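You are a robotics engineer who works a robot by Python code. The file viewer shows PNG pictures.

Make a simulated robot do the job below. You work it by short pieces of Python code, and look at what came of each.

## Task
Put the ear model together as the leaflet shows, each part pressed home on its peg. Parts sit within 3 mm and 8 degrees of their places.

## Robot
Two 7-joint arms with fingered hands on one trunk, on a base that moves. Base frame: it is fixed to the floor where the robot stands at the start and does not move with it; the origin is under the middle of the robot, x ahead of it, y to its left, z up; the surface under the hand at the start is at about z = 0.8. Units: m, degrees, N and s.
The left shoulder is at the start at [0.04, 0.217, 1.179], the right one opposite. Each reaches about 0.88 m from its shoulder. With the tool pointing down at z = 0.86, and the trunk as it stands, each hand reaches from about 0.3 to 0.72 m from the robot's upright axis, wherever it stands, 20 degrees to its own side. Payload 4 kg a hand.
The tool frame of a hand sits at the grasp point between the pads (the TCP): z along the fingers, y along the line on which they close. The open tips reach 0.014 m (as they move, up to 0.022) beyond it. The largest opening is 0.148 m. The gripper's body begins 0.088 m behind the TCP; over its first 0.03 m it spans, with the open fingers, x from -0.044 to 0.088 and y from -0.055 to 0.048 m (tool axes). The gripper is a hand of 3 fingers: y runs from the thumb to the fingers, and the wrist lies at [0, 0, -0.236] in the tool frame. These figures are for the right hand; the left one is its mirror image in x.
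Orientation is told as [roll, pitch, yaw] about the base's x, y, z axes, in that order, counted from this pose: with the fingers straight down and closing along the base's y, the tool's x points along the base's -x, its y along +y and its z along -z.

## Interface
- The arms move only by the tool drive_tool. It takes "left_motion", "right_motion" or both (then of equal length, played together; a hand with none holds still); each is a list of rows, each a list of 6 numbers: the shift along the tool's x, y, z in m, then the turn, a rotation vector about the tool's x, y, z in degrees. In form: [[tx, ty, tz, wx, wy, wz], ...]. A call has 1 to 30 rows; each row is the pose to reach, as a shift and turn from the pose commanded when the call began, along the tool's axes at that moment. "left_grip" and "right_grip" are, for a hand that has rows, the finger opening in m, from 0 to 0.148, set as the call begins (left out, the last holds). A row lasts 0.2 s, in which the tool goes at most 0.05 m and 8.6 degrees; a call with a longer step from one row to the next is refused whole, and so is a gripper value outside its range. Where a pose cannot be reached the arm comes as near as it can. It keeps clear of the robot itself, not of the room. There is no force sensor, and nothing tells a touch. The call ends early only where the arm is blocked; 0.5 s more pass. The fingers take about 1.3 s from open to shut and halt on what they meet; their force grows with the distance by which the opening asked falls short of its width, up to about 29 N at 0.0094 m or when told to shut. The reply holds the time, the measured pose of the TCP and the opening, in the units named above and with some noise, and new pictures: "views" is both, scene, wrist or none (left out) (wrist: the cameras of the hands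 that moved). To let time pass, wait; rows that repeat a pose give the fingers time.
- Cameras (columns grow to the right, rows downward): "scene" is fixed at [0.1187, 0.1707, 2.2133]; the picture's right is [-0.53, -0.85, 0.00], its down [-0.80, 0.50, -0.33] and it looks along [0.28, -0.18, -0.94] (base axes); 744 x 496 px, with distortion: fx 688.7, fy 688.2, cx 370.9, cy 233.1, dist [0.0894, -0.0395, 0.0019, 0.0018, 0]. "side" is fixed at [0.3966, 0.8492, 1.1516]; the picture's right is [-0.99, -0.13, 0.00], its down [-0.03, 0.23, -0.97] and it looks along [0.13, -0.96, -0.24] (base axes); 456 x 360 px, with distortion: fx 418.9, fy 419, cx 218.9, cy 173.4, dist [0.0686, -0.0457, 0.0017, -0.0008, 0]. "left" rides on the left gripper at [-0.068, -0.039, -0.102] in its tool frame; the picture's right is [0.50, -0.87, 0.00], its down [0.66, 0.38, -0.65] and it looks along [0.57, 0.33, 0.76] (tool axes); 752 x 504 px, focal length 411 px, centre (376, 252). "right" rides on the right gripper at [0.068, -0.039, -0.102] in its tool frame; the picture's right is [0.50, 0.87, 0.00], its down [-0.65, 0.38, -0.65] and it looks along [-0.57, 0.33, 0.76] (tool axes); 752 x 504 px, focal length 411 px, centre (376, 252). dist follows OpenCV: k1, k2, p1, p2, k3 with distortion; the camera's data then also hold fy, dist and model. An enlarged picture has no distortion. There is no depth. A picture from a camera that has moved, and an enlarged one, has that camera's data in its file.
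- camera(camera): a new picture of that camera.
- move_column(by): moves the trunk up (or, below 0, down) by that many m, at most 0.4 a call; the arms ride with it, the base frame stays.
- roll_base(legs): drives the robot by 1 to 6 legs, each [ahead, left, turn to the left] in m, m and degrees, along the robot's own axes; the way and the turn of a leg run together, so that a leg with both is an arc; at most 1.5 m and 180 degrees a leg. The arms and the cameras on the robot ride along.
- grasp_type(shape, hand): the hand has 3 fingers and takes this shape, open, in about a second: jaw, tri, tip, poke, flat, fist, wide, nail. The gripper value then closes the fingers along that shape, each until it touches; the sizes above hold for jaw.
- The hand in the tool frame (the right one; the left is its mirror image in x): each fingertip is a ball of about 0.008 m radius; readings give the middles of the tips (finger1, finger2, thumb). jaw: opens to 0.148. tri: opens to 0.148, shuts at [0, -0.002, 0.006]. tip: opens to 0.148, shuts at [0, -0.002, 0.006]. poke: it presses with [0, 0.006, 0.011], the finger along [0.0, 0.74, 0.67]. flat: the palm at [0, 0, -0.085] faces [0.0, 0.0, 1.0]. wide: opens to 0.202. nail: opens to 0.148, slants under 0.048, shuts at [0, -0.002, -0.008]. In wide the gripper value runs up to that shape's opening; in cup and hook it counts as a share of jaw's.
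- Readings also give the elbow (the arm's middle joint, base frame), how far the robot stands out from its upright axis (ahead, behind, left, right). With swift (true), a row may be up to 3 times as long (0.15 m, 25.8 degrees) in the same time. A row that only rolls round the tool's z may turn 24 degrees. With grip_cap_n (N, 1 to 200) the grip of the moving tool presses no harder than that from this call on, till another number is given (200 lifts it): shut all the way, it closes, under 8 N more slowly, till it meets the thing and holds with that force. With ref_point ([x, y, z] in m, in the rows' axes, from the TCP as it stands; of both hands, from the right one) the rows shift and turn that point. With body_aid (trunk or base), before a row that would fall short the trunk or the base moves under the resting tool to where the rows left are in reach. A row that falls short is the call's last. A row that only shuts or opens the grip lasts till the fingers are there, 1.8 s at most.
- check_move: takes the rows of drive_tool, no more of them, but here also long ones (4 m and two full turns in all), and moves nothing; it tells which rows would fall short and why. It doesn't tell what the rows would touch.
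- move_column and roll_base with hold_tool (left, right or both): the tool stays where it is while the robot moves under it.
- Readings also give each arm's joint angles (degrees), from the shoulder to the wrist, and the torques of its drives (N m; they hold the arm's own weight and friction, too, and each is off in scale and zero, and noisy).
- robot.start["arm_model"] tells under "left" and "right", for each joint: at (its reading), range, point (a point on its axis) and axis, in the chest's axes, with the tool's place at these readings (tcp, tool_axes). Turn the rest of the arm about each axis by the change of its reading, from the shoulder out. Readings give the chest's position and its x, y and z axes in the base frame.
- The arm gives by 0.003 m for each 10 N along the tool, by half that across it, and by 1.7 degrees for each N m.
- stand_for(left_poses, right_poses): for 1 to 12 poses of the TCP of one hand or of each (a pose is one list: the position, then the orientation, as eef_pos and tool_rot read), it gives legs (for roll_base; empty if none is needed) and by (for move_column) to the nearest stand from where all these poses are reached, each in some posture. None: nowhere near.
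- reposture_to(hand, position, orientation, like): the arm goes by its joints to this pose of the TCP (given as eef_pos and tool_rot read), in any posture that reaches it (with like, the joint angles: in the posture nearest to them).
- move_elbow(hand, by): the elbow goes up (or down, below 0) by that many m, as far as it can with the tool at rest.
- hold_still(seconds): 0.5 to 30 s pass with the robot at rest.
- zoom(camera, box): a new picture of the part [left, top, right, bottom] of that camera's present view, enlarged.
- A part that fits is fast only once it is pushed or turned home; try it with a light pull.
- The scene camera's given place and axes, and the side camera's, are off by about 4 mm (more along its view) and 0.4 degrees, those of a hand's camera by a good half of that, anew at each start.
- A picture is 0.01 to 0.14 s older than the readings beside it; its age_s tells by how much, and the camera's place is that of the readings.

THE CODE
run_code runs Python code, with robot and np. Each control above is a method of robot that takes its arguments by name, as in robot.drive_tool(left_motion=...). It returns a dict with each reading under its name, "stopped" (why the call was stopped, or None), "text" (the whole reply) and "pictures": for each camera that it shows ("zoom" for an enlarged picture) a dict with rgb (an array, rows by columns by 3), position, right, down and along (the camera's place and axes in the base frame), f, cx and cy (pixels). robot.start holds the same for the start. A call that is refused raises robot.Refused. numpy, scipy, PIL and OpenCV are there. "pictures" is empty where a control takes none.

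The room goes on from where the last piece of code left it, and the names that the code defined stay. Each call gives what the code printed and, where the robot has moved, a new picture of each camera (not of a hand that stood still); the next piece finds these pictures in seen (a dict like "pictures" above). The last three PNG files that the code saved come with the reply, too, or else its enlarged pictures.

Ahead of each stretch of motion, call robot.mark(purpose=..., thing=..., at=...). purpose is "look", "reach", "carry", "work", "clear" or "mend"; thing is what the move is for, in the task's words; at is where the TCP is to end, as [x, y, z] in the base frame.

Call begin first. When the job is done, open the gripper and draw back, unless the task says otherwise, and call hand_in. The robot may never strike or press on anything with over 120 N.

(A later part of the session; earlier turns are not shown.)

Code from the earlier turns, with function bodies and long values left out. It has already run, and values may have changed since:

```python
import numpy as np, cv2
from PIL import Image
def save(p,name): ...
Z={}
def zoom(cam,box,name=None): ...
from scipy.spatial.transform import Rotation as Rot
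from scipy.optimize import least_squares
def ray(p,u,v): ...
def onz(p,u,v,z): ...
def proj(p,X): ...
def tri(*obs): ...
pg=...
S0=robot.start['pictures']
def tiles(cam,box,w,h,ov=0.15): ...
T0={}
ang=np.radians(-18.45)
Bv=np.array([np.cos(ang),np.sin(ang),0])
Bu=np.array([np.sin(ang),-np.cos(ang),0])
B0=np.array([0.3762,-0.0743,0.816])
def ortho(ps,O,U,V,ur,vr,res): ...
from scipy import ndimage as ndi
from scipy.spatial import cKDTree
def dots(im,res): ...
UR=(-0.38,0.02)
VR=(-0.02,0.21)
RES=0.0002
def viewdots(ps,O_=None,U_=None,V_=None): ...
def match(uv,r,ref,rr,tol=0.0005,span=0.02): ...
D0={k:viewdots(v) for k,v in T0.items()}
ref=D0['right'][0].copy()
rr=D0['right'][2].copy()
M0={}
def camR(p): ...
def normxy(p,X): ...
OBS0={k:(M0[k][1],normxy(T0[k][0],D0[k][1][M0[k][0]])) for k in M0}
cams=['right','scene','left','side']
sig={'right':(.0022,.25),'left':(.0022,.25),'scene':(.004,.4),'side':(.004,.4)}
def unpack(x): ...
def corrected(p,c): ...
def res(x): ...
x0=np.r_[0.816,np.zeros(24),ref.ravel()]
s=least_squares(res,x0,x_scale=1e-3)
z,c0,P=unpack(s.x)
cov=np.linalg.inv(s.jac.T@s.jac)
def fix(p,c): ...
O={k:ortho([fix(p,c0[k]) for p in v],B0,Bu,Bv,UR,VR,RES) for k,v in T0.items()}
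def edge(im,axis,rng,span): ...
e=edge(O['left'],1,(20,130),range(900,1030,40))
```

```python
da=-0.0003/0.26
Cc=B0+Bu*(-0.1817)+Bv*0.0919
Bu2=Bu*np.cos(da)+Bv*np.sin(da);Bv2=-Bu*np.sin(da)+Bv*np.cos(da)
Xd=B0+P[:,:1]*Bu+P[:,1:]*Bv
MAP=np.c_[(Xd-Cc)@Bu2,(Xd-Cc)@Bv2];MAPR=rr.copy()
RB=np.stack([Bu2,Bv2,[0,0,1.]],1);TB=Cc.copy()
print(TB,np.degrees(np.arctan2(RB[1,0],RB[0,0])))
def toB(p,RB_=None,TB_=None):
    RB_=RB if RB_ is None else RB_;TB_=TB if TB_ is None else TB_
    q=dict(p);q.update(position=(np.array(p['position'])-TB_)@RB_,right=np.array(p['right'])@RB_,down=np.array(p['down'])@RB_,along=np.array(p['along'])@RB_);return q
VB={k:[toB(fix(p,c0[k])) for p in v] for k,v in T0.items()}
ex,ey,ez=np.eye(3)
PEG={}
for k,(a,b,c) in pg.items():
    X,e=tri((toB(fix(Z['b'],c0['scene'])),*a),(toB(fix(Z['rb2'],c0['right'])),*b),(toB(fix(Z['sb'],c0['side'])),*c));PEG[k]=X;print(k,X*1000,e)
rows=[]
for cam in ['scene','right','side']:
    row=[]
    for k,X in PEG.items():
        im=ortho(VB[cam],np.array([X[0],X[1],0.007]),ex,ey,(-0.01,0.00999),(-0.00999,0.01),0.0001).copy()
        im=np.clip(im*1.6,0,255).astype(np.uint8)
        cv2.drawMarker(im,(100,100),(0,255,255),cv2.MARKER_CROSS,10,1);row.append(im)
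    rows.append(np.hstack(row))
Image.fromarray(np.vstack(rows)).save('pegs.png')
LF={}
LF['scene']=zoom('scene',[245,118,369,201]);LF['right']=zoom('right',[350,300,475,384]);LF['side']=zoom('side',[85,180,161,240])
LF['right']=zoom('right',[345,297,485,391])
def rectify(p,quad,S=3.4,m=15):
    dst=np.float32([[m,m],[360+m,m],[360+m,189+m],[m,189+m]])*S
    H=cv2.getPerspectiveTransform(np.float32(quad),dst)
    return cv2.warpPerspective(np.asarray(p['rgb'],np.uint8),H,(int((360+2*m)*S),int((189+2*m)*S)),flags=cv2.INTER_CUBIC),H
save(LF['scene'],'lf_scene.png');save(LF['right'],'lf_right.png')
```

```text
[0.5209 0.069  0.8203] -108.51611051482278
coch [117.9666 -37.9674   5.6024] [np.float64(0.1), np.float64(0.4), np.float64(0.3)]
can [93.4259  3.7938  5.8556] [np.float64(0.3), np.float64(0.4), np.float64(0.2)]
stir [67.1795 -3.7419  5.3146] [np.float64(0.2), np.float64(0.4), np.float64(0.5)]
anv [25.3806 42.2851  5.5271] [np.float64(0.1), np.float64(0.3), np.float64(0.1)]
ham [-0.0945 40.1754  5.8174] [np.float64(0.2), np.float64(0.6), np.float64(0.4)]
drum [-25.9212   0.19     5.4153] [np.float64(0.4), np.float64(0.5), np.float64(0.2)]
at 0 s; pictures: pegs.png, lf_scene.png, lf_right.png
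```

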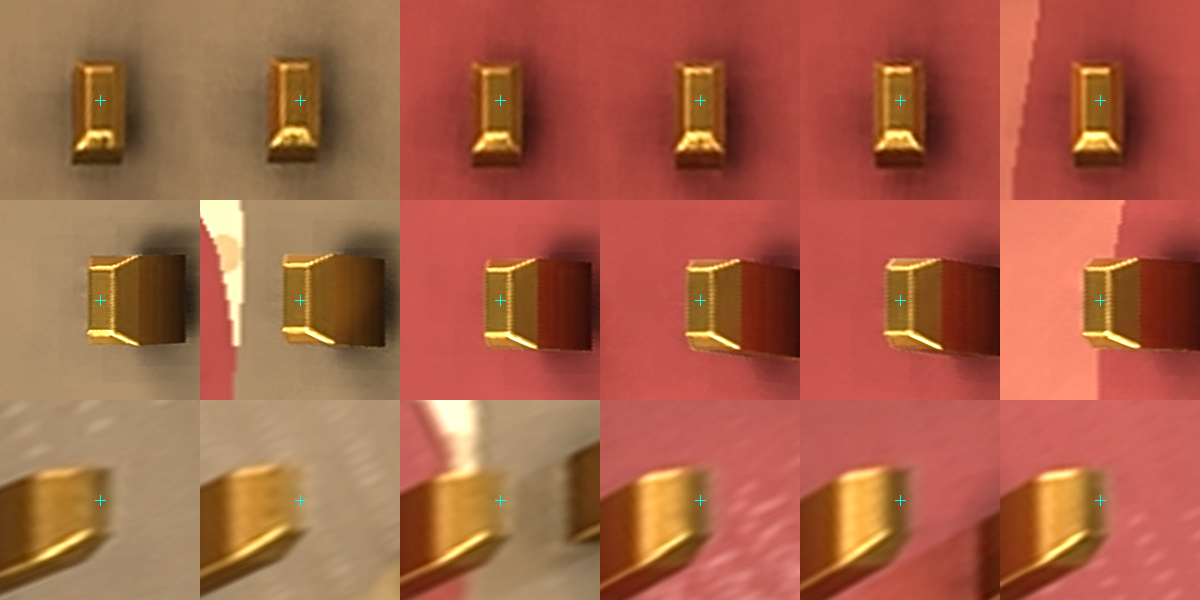

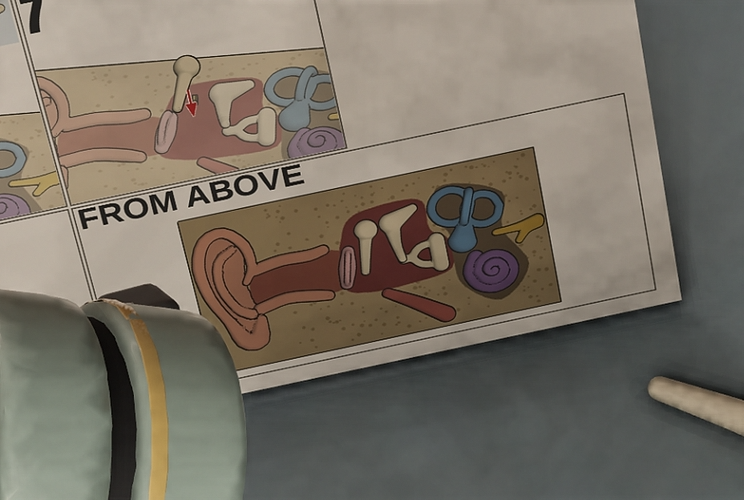

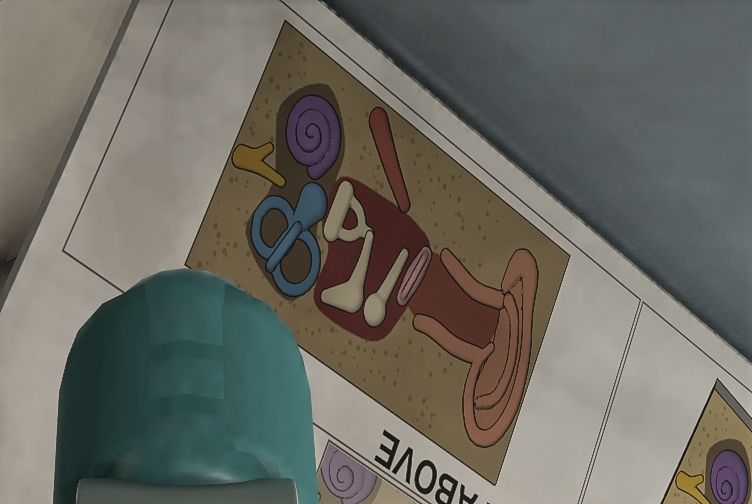

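```python
PEG={'coch':(117.9,-38.05),'can':(92.9,3.95),'stir':(66.9,-4.0),'anv':(25.3,42.0),'ham':(-0.3,40.0),'drum':(-26.1,0.0)}
PEG={k:np.array([v[0],v[1],0])/1000 for k,v in PEG.items()}
def fitline(im,a,b,t0=0.05,t1=0.95,w=4):
    g=cv2.cvtColor(np.asarray(im,np.uint8),cv2.COLOR_RGB2GRAY).astype(float);a=np.array(a,float);b=np.array(b,float)
    d=(b-a)/np.linalg.norm(b-a);n=np.array([-d[1],d[0]]);pts=[]
    ss=np.arange(-w,w+.01,0.1)
    for t in np.linspace(t0,t1,60):
        c=a+(b-a)*t;q=c+ss[:,None]*n;pr=ndi.map_coordinates(g,[q[:,1],q[:,0]],order=3);pts.append(q[pr.argmin()])
    vx,vy,x,y=cv2.fitLine(np.float32(pts),cv2.DIST_HUBER,0,.01,.01).ravel();return np.cross([x,y,1],[x+vx,y+vy,1])
def quadfit(im,q,ts):
    L=[fitline(im,q[i],q[(i+1)%4],*ts[i]) for i in range(4)];out=[]
    for i in range(4):
        c=np.cross(L[i-1],L[i]);out.append(c[:2]/c[2])
    return np.array(out)
qs=quadfit(LF['scene']['rgb'],[(177,222),(534,147),(561,302),(214,373)],[(.03,.97),(.05,.95),(.03,.88),(.45,.97)])
qr=quadfit(LF['right']['rgb'],[(496,485),(185,264),(285,20),(570,256)],[(.03,.55),(.05,.95),(.03,.97),(.05,.95)])
print(qs,qr)
def drawpegs(im,S,m):
    for k,X in PEG.items():
        c=np.array([X[0]*1000+180+m,94.5-X[1]*1000+m])*S
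        cv2.rectangle(im,tuple(np.round((c-[2.5*S,4.5*S])*16).astype(int)),tuple(np.round((c+[2.5*S,4.5*S])*16).astype(int)),(0,255,0),1,cv2.LINE_AA,4)
S=6
LR={}
for k,q in [('scene',qs),('right',qr)]:
    im,H=rectify(LF[k],q,S,15);LR[k]=im.copy();im=np.clip(im*1.5,0,255).astype(np.uint8);drawpegs(im,S,15)
    Image.fromarray(im[60:1200,800:2300]).save(f'lr_{k}.png')
im=ortho(VB['scene'],np.zeros(3),ex,ey,(-0.195,0.195),(-0.1095,0.1095),0.001/S);drawpegs(im,S,15);Image.fromarray(im[60:1200,800:2300]).save('lr_board.png')
```

```text
[[176.9675 221.5099]
 [532.6096 146.9404]
 [560.4749 300.8964]
 [215.6664 374.2   ]] [[494.4588 484.9492]
 [184.6176 264.0704]
 [284.7177  20.2314]
 [569.396  255.3694]]
at 0 s; pictures: lr_scene.png, lr_right.png, lr_board.png
```

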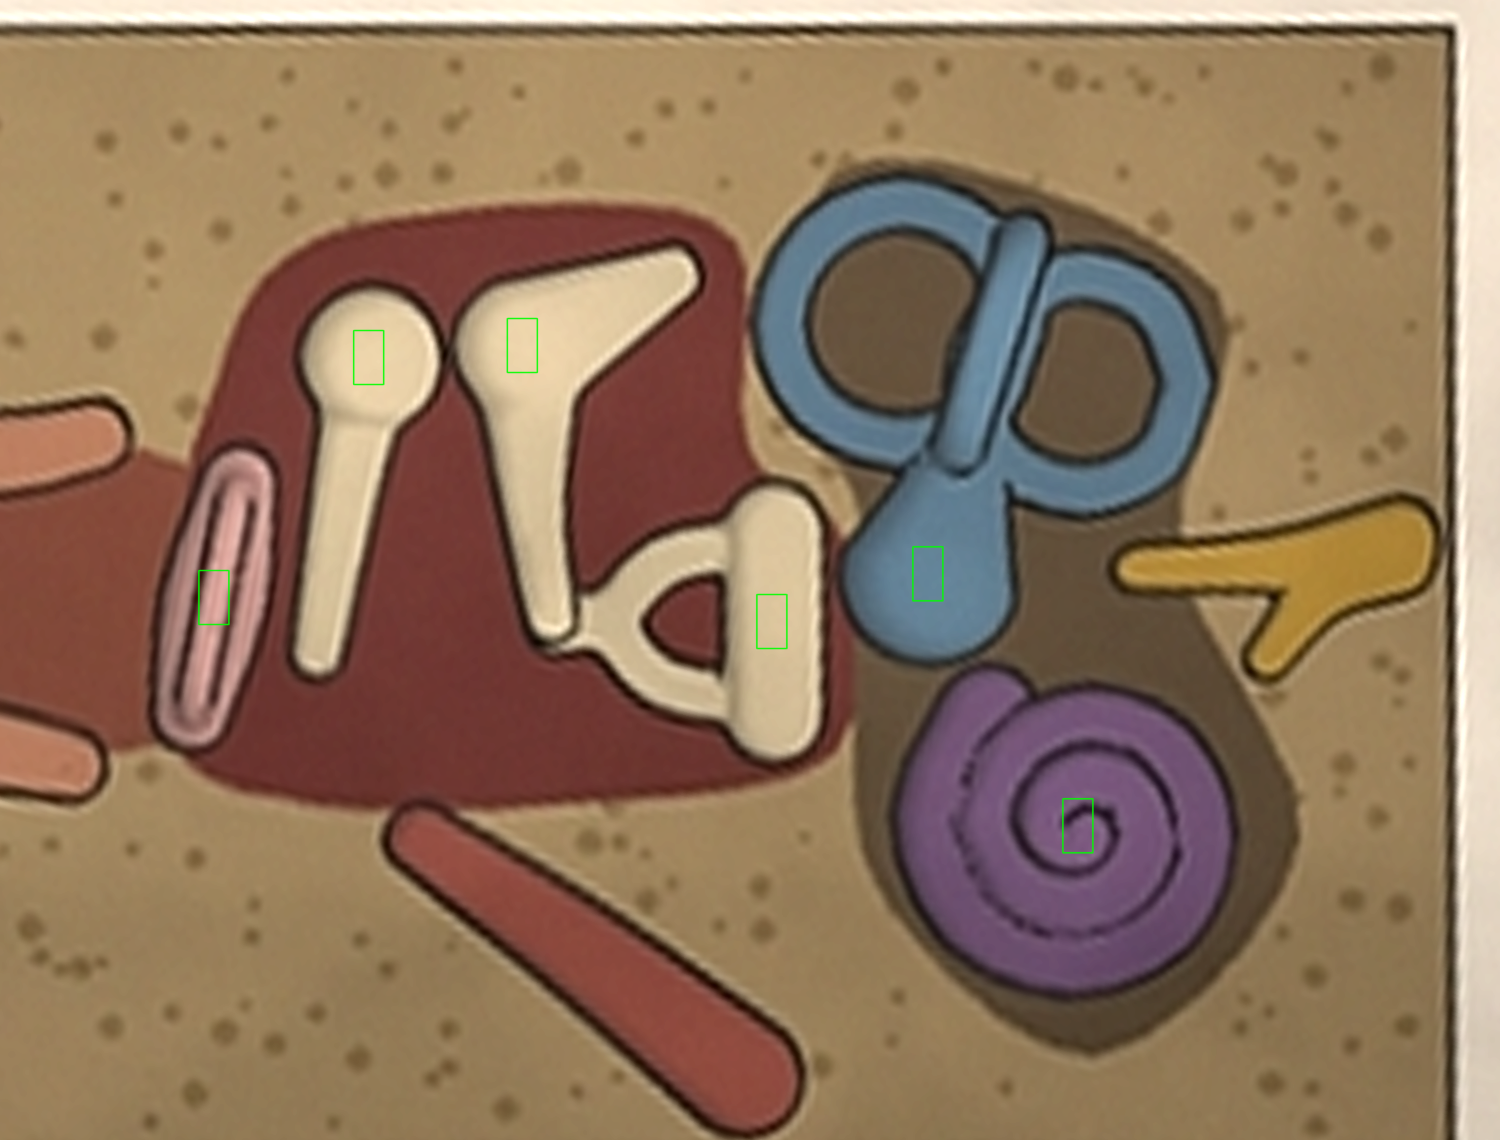

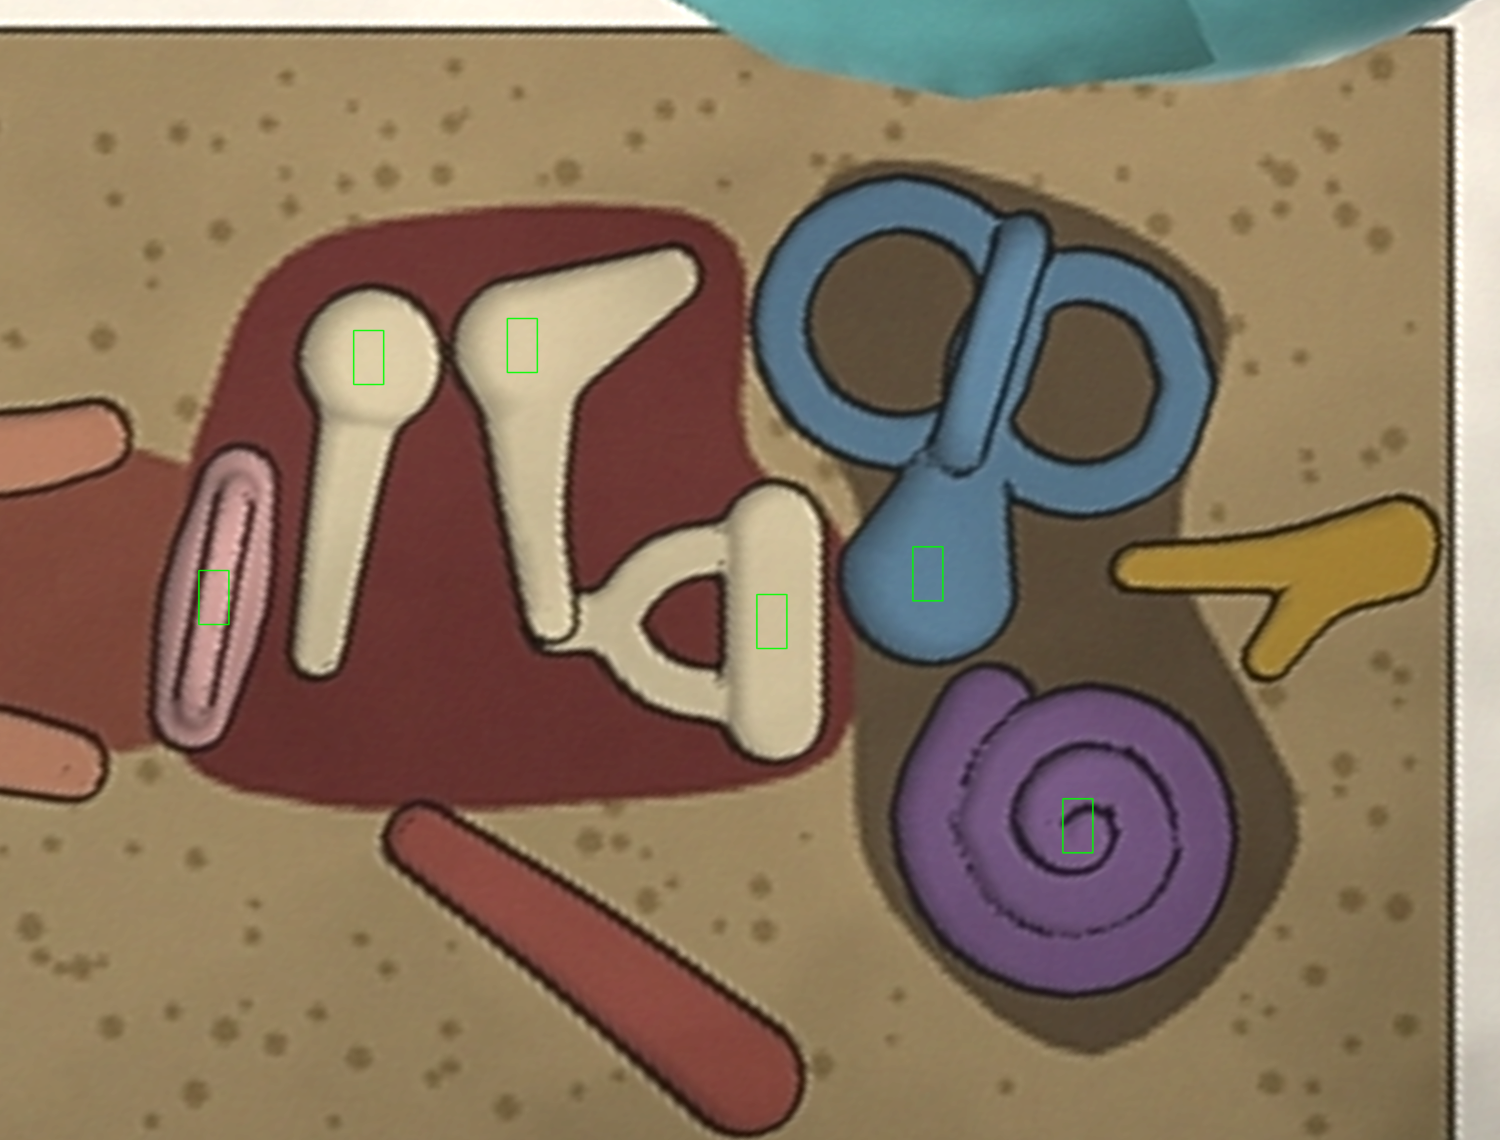

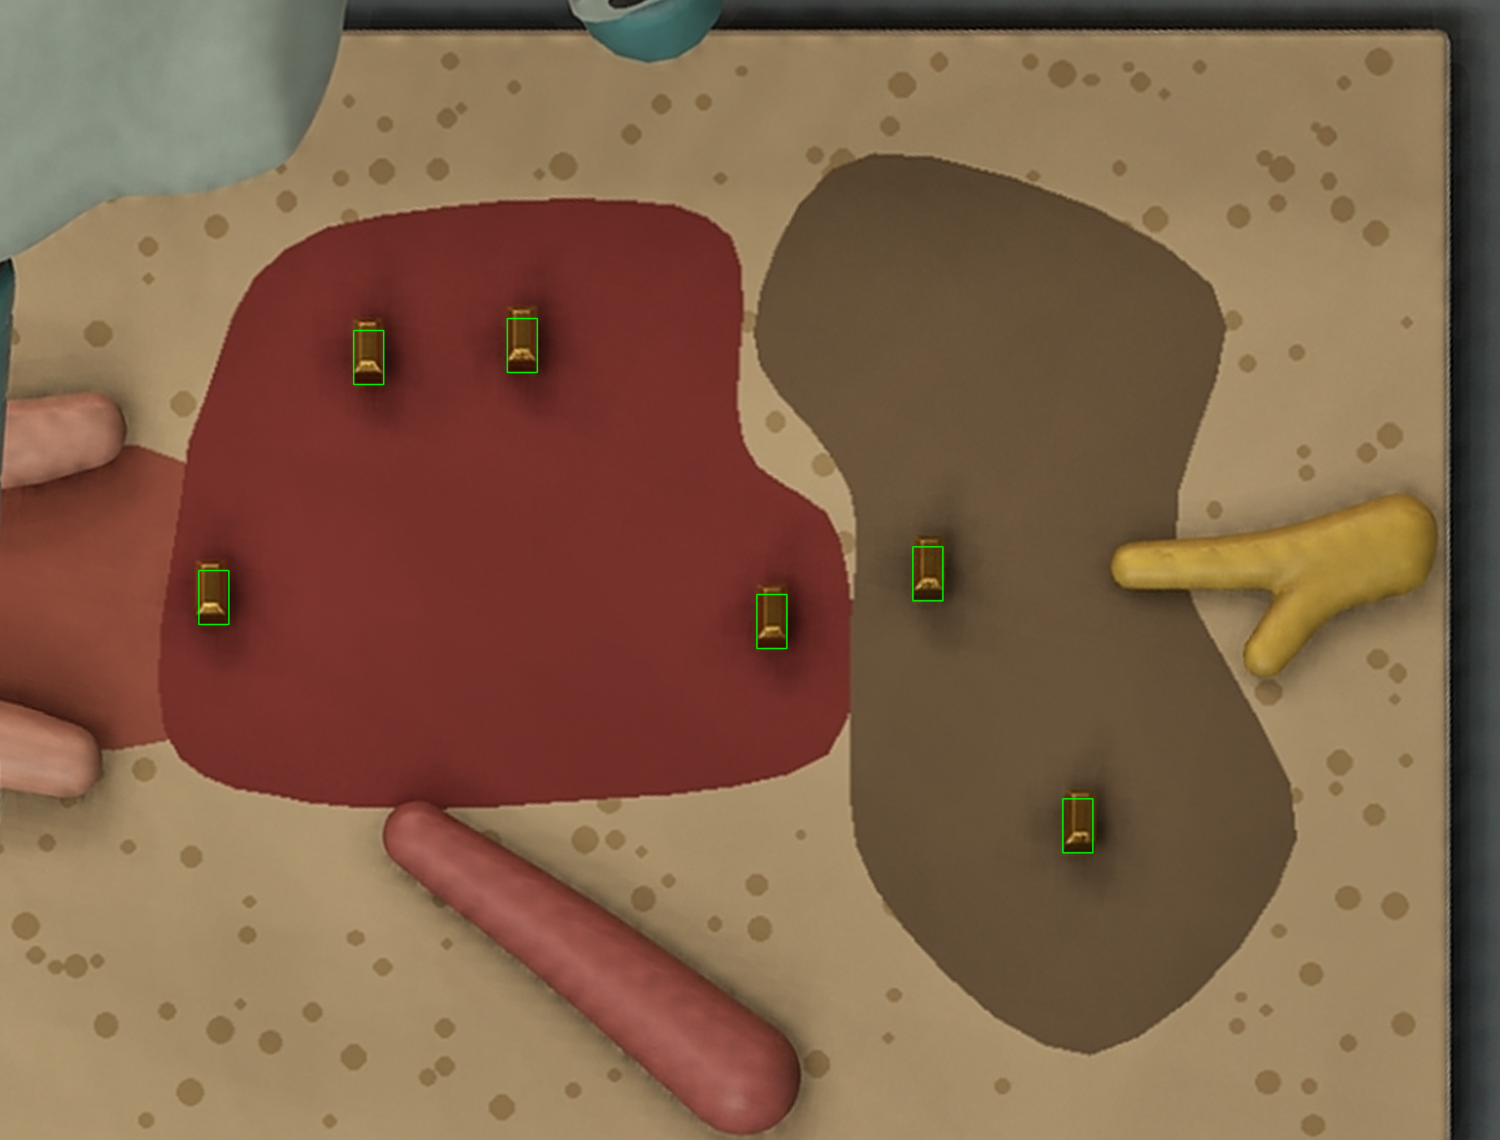

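```python
RAW={'scene':S0['scene'],'side':S0['side'],'right':S0['right']}
def projraw(p,X):
    X=np.atleast_2d(X)-np.array(p['position']);Y=np.stack([X@p['right'],X@p['down'],X@p['along']],-1)
    K=np.array([[p['f'],0,p['cx']],[0,p.get('fy',p['f']),p['cy']],[0,0,1.]])
    return cv2.projectPoints(Y.astype(float),np.zeros(3),np.zeros(3),K,np.array(p.get('dist',np.zeros(5)),float))[0].reshape(-1,2)
def zoom_at(cam,praw,X,k=6):
    u,v=projraw(praw,X)[0];h,w=praw['rgb'].shape[:2];bw,bh=int(round(w/k)),int(round(h/k))
    l=int(np.clip(u-bw/2,0,w-bw));t=int(np.clip(v-bh/2,0,h-bh))
    return zoom(cam,[l,t,l+bw,t+bh])
sc=fix(Z['p1'],c0['scene']);sc2=fix(Z['p2'],c0['scene'])
LOC={'coch':onz(sc,232,388,0.815),'can':onz(sc,258,110,0.815),'drum':onz(sc,480,384,0.815),'stir':onz(sc2,285,130,0.812),'anv':onz(sc2,595,80,0.812),'ham':onz(sc2,125,432,0.812)}
print(LOC)
PV={}
def crop(p,X,half=0.05,n=400):
    c=proj(p,X)[0];d=(X-p['position'])@p['along'];s=p['f']*half/d
    M=np.array([[2*s/n,0,c[0]-s],[0,2*s/n,c[1]-s]])
    return cv2.warpAffine(np.asarray(p['rgb'],np.uint8),M,(n,n),flags=cv2.INTER_CUBIC|cv2.WARP_INVERSE_MAP)
for k,X in LOC.items():
    PV[k]={}
    for cam in RAW:
        u,v=projraw(RAW[cam],X)[0];h,w=RAW[cam]['rgb'].shape[:2]
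        if 0<u<w and 0<v<h: PV[k][cam]=fix(zoom_at(cam,RAW[cam],X),c0[cam])
for n,ks in enumerate([['coch','can'],['stir','drum'],['anv','ham']]):
    Image.fromarray(np.vstack([np.hstack([crop(PV[k][c],LOC[k],0.042,480) if c in PV[k] else np.zeros((480,480,3),np.uint8) for c in RAW]) for k in ks])).save(f'parts{n}.png')
sp=fix(Z['sp2'],c0['side']);rs=fix(Z['rstir'],c0['right'])
print(tri((sc2,353,247),(sp,231,153),(rs,532,45)),tri((sc2,307,240),(sp,191,160),(rs,593,151)))
print('block foot',tri((sc2,286,291),(sp,205,207),(rs,737,92)))
print('board foot',tri((fix(Z['b'],c0['scene']),662,414),(fix(Z['sb'],c0['side']),425,143)))
```

```text
{'coch': array([ 0.4007, -0.1759,  0.815 ]), 'can': array([ 0.5195, -0.2737,  0.815 ]), 'drum': array([ 0.3347, -0.2833,  0.815 ]), 'stir': array([ 0.7433, -0.3301,  0.812 ]), 'anv': array([ 0.6715, -0.5061,  0.812 ]), 'ham': array([ 0.6292, -0.1444,  0.812 ])}
(array([ 0.6527, -0.3173,  0.8214]), [np.float64(0.5), np.float64(0.6), np.float64(0.1)]) (array([ 0.6712, -0.2975,  0.8217]), [np.float64(0.3), np.float64(0.2), np.float64(0.3)])
block foot (array([ 0.6585, -0.2751,  0.8013]), [np.float64(0.2), np.float64(0.1), np.float64(0.3)])
board foot (array([ 0.3739, -0.0706,  0.8034]), [np.float64(0.5), np.float64(0.5)])
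at 0 s; pictures: parts0.png, parts1.png, parts2.png
```

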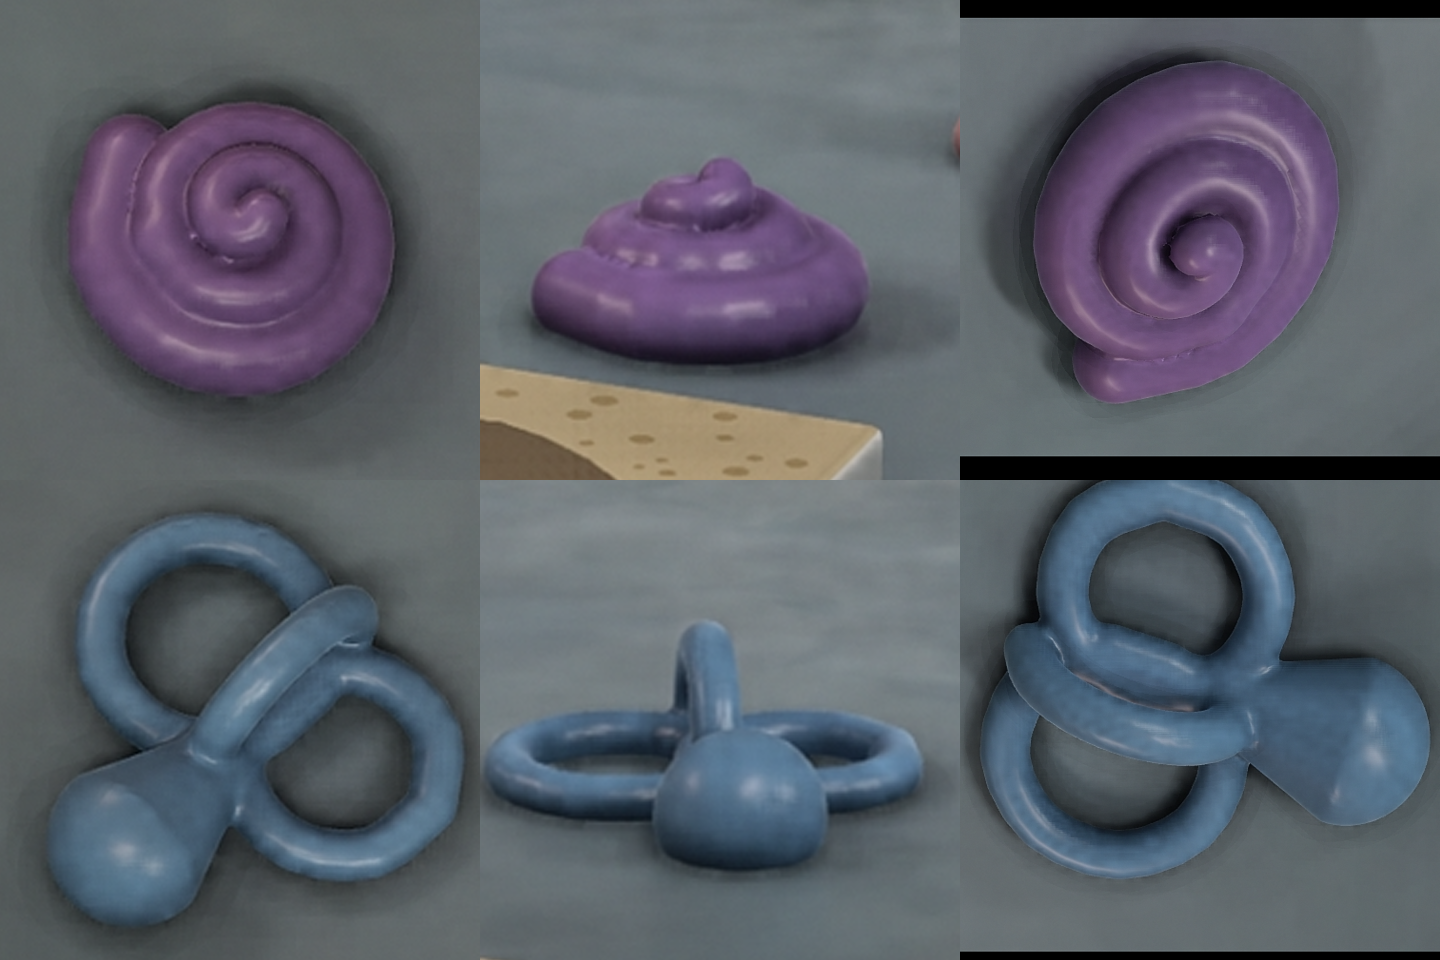

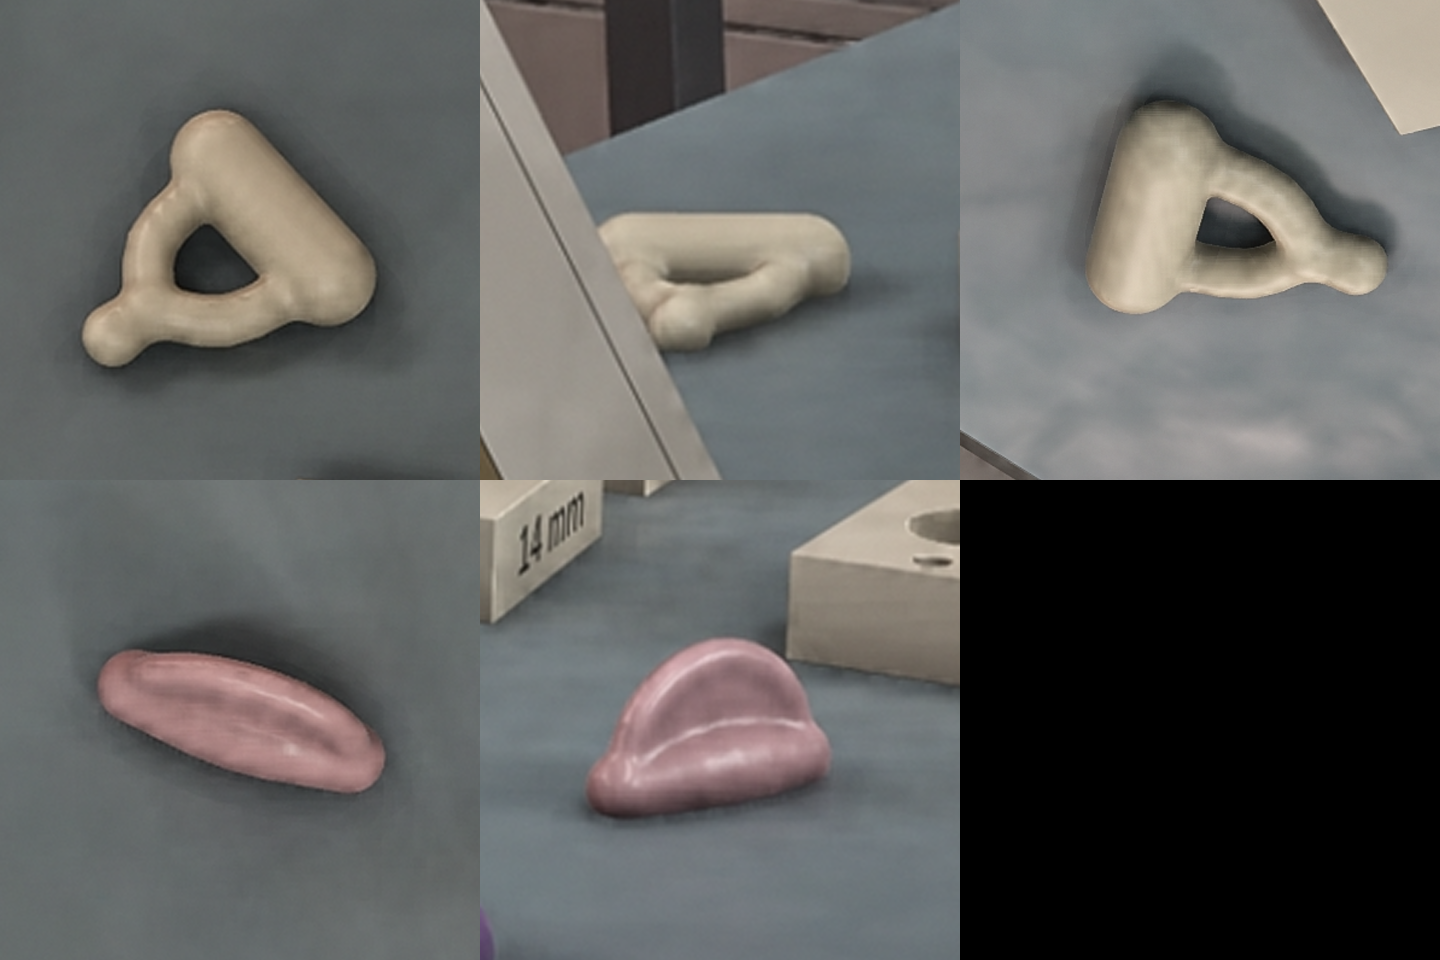

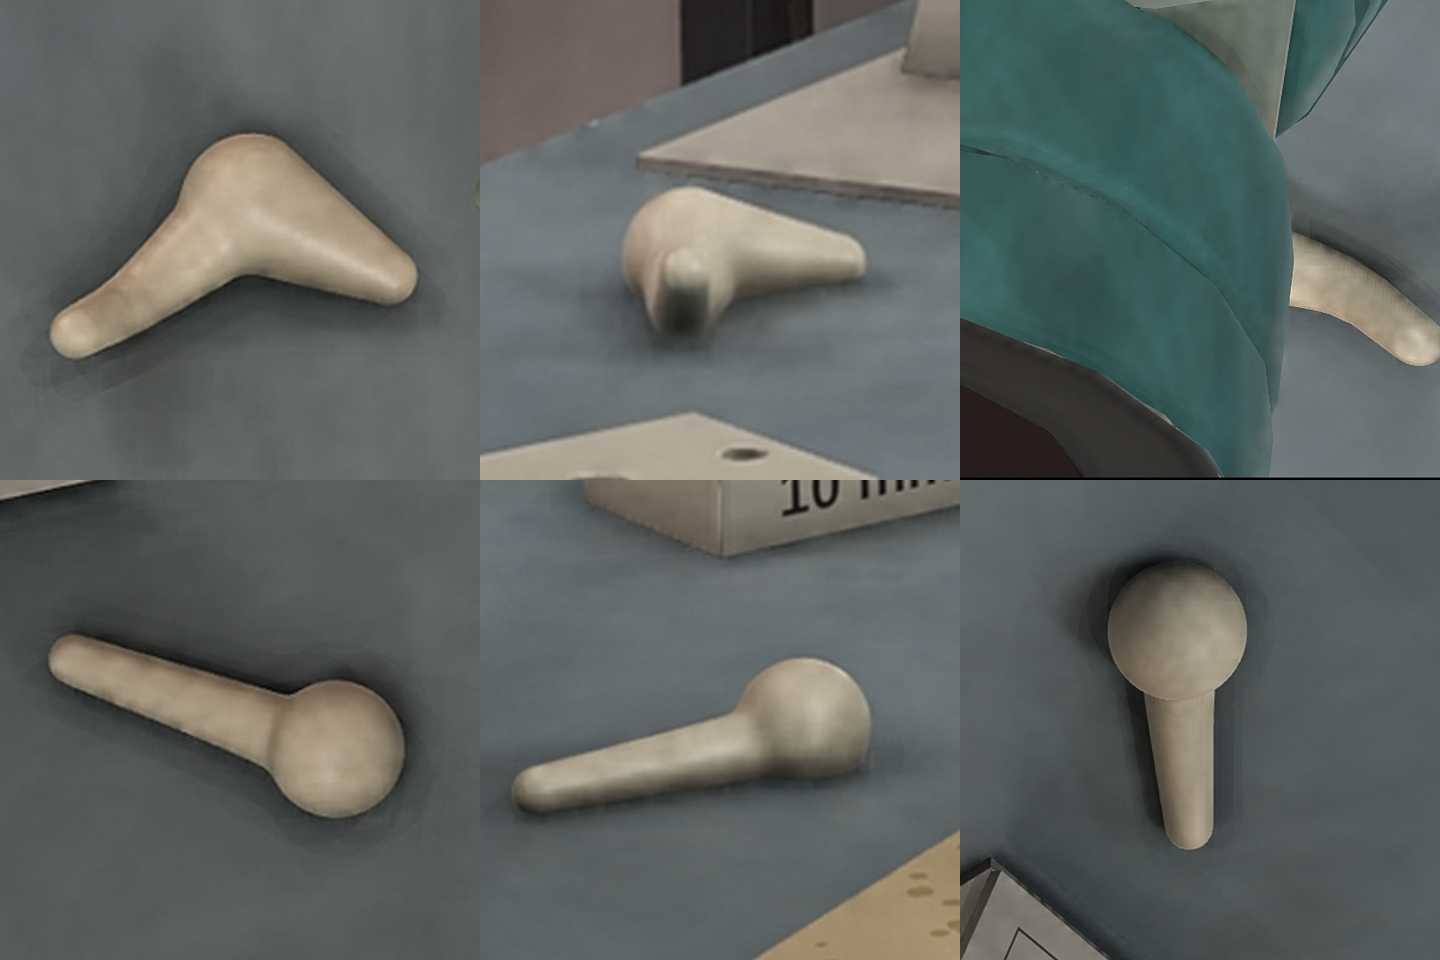

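```python
from scipy.interpolate import CubicSpline
ZT=TB[2]-0.018
# --- leaflet registration by its speckles
def leafdots(im,S=6,m=15):
    im=np.clip(im.astype(float)*1.3,0,255).astype(np.uint8);d=dots(im,0.001/S)
    return np.c_[d[:,0]/S-180-m,94.5+m-d[:,1]/S]/1000,d[:,2]
LA={}
for k in LR:
    uv,r=leafdots(LR[k]);dd,j=cKDTree(MAP).query(uv+[-.0007,.0008]);m=dd<0.0012
    H,inl=cv2.findHomography(MAP[j[m]]*1000,np.c_[(uv[m,0]*1000+195)*6,(109.5-uv[m,1]*1000)*6],cv2.RANSAC,1.5)
    e=cv2.perspectiveTransform(MAP[j[m]][None]*1000,H)[0]-np.c_[(uv[m,0]*1000+195)*6,(109.5-uv[m,1]*1000)*6]
    print(k,len(uv),m.sum(),inl.sum(),np.median(np.abs(e),0)/6)
    G=np.array([[1/6,0,-195],[0,-1/6,109.5],[0,0,1]])
    LA[k]=cv2.warpPerspective(LR[k],H@G,LR[k].shape[1::-1],flags=cv2.INTER_CUBIC|cv2.WARP_INVERSE_MAP)
LEAF=np.clip((LA['scene'].astype(float)+LA['right'])*0.75,0,255).astype(np.uint8)
im=LEAF.copy();drawpegs(im,6,15);Image.fromarray(im[60:1200,800:2300]).save('leaf.png')
# --- swept-sphere models, mm, origin on the peg, axes of the board
def seg(a,b,n=14): return np.linspace(np.array(a,float),np.array(b,float),n)
def poly(N,n=10): return np.vstack([seg(N[i],N[i+1],n) for i in range(len(N)-1)])
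def ring(c,R,r,n=72):
    t=np.linspace(0,2*np.pi,n,endpoint=False);return np.c_[c[0]+R*np.cos(t),c[1]+R*np.sin(t),c[2]+0*t,r+0*t]
def m_ham(p): return np.vstack([[0,0,p[0],p[1]],seg([0,0,p[2],p[3]],p[4:8],40)])
def m_anv(p): return np.vstack([[0,0,p[0],p[1]],seg([0,0,p[0],p[2]],p[3:7],24),poly([[0,0,p[7],p[8]],p[9:13],p[13:17]],22)])
def m_stir(p):
    A=np.array(p[3:19]).reshape(4,4);t=np.linspace(0,3,28);a=CubicSpline(range(4),A)(t);b=a*[1,-1,1,1]
    return np.vstack([seg([0,-p[0],p[1],p[2]],[0,p[0],p[1],p[2]],24),a,b,seg([A[3,0],0,A[3,2],p[22]],[p[19],0,p[20],p[21]],8)])
def m_drum(p):
    s=np.linspace(-1,1,31);base=np.c_[0*s,s*p[1],p[2]+(p[3]-p[2])*s**2,p[4]+(p[5]-p[4])*s**2]
    t=np.linspace(0,np.pi,50);out=[base,np.c_[0*t,p[6]*np.cos(t),p[7]+p[8]*np.sin(t),p[9]+0*t]]
    for f in [.88,.76,.64,.52,.4]: out.append(np.c_[0*t,f*p[6]*np.cos(t),p[7]+f*p[8]*np.sin(t),1.7+0*t][::1 if f>.7 else 2])
    M=np.vstack(out);a=np.radians(p[0]);M[:,:2]=M[:,:2]@np.array([[np.cos(a),np.sin(a)],[-np.sin(a),np.cos(a)]]);return M
def m_can(p):
    t=np.linspace(0,np.pi,44);a=np.array(p[16:18]);b=np.array(p[18:20]);xy=(a+b)/2+np.cos(t)[:,None]*(a-b)/2
    return np.vstack([seg([0,0,p[0],p[1]],p[2:6],16),ring(p[6:9],p[9],p[10]),ring(p[11:14],p[14],p[15]),np.c_[xy,p[20]+p[21]*np.sin(t),p[22]+0*t]])
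def m_coch(p):
    s=np.linspace(0,1,260)**1.25;th=np.radians(p[0]+(p[1]-p[0])*s);k=np.linspace(0,1,4)
    R=CubicSpline(k,p[2:6])(s);z=CubicSpline(k,p[6:10])(s);r=CubicSpline(k,p[10:14])(s)
    return np.vstack([np.c_[R*np.cos(th),R*np.sin(th),z,r],[0,0,8,13]])
MF={'ham':m_ham,'anv':m_anv,'stir':m_stir,'drum':m_drum,'can':m_can,'coch':m_coch}
MP0={'ham':[9,11.5,8,7,-9,-50,4,4],'anv':[9,11.2,11,25,12,6,4.3,9,8.5,3,-28,8,5.3,4.5,-45,16,4],
 'stir':[15,7,8.2, -5,12.6,6,4.4, -15,11.5,6,4.4, -23,6.5,6,4.4, -28,0,6,4.4, -36,5,5,4.4],
 'drum':[-13,19.6,5,4,8.5,5.7,18,6,19,2.7],'can':[9,14.3,5.5,19,7,7.5,-4.5,42,5,19.8,4.4,25.5,32,5,17.7,4.4,4.8,20.6,16,56.5,6,19,4.4],
 'coch':[128,1130,24,17,10,2,6,12,18,25,8,6.8,5.6,4.4]}
MP={k:np.array(v,float) for k,v in MP0.items()}
def Fray(M,o,d):
    C=M[None,:,:3]-o[:,None];t=(C*d[:,None]).sum(-1);w=t[...,None]*d[:,None]-C;dist=np.linalg.norm(w,axis=-1)+1e-9
    f=dist-M[:,3];zt=M[:,2]+w[...,2]/dist*M[:,3]
    rho=np.sqrt(np.maximum(M[:,3]**2-M[:,2]**2,0));q=o+d*(-o[:,2]/d[:,2])[:,None]
    e=q[:,None,:2]-M[None,:,:2];en=np.linalg.norm(e,axis=-1)+1e-9;nd=(e*d[:,None,:2]).sum(-1)/en
    f2=(en-rho)*np.abs(d[:,2:])/np.sqrt(d[:,2:]**2+nd**2)
    return np.where(zt<0,np.maximum(f,f2),f).min(1)
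def rays(p,uv):
    d=np.array(p['along'])+((uv[:,:1]-p['cx'])/p['f'])*np.array(p['right'])+((uv[:,1:]-p['cy'])/p['f'])*np.array(p['down'])
    return np.tile(np.array(p['position'],float),(len(uv),1)),d/np.linalg.norm(d,axis=1,keepdims=True)
_g=np.array([[np.sqrt(1-z*z)*np.cos(i*2.39996),np.sqrt(1-z*z)*np.sin(i*2.39996),z] for i,z in enumerate(np.linspace(-.998,.998,500))])
def maskof(M,R,t,p,ss=1):
    h,w=p['rgb'].shape[:2];m=np.zeros((h,w),np.uint8)
    for c in M:
        X=c[:3]+_g*c[3];X=X[X[:,2]>=0]
        if c[2]<c[3]:
            a=np.linspace(0,6.283,40);rho=np.sqrt(c[3]**2-c[2]**2);X=np.vstack([X,np.c_[c[0]+rho*np.cos(a),c[1]+rho*np.sin(a),0*a]])
        q=proj(p,X@R.T/1000+t);cv2.fillConvexPoly(m,cv2.convexHull(np.round(q*16).astype(np.int32)),1,cv2.LINE_8,4)
    return m
def contour(M,R,t,p,n=160):
    m=maskof(M,R,t,p);cs,_=cv2.findContours(m,cv2.RETR_LIST,cv2.CHAIN_APPROX_NONE)
    cs=[c[:,0] for c in cs if len(c)>40]
    if not cs: return np.zeros((0,2)),np.zeros((0,2))
    c=np.vstack(cs);h,w=m.shape;c=c[(c[:,0]>4)&(c[:,1]>4)&(c[:,0]<w-5)&(c[:,1]<h-5)];c=c[::max(1,len(c)//n)]
    g=cv2.GaussianBlur(m.astype(np.float32),(0,0),3);gy,gx=np.gradient(g);nn=-np.c_[gx[c[:,1],c[:,0]],gy[c[:,1],c[:,0]]];nn/=np.linalg.norm(nn,axis=1,keepdims=True)+1e-9
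    return c.astype(float),nn
def Rz(a): return Rot.from_euler('z',a,degrees=True).as_matrix()
def overlay(p,M,R,t,half=0.045,n=480,pts=None):
    X=t+R@M[:,:3].mean(0)/1000;im=crop(p,X,half,n).copy();c=proj(p,X)[0];s=p['f']*half/((X-p['position'])@p['along'])
    for q in contour(M,R,t,p,220)[0]: cv2.circle(im,tuple(np.round((q-c+s)*n/(2*s)*16).astype(int)),14,(0,255,0),-1,cv2.LINE_AA,4)
    if pts is not None:
        for q in pts: cv2.circle(im,tuple(np.round((q-c+s)*n/(2*s)*16).astype(int)),10,(255,0,0),-1,cv2.LINE_AA,4)
    return im
def yawof(a,b): return np.degrees(np.arctan2(b[1]-a[1],b[0]-a[0]))
POSE={}
a=onz(sc2,155,440,ZT+.009);b=onz(sc2,75,413,ZT+.004);POSE['ham']=[a[0],a[1],yawof(a,b)-yawof([0,0],[-9,-50])]
a=onz(sc2,596,69,ZT+.009);b=onz(sc2,548,107,ZT+.016);POSE['anv']=[a[0],a[1],yawof(a,b)-yawof([0,0],[4.5,-45])]
a=onz(sc2,295,124,ZT+.007);b=onz(sc2,248,158,ZT+.005);POSE['stir']=[a[0],a[1],yawof(a,b)-180]
a=onz(sc,480,386,ZT+.005);b=onz(sc,443,373,ZT+.005);POSE['drum']=[a[0],a[1],yawof(a,b)-77]
a=onz(sc,222,152,ZT+.009);b=onz(sc,247,85,ZT+.005);POSE['can']=[a[0],a[1],yawof(a,b)-yawof([0,0],[-4.5,42])]
a=onz(sc,233,390,ZT+.008);b=onz(sc,194,361,ZT+.006);POSE['coch']=[a[0],a[1],yawof(a,b)-128]
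print(POSE)
def Rt(k): return Rz(POSE[k][2]),np.array([POSE[k][0],POSE[k][1],ZT])
def showall(ks,name):
    Image.fromarray(np.vstack([np.hstack([overlay(PV[k][c],MF[k](MP[k]),*Rt(k),n=400) if c in PV[k] else np.zeros((400,400,3),np.uint8) for c in RAW]) for k in ks])).save(name)
showall(['coch','can','stir'],'m1.png');showall(['drum','anv','ham'],'m2.png')
```

```text
scene 121 108 108 [0.0465 0.0508]
right 113 104 104 [0.0372 0.0418]
{'ham': [np.float64(0.6160120562822475), np.float64(-0.15641723994016893), np.float64(135.20095797494005)], 'anv': [np.float64(0.6775723659217658), np.float64(-0.5113971206230306), np.float64(185.51562513950995)], 'stir': [np.float64(0.7447389526104434), np.float64(-0.3383968258860795), np.float64(-84.89157012557136)], 'drum': [np.float64(0.33501503557655116), np.float64(-0.28522620572917445), np.float64(-40.126038556256994)], 'can': [np.float64(0.5111341398807748), np.float64(-0.24546355120722513), np.float64(-149.0695425691578)], 'coch': [np.float64(0.40048186756695076), np.float64(-0.17686457135405215), np.float64(-110.46744203124555)]}
at 0 s; pictures: leaf.png, m1.png, m2.png
```

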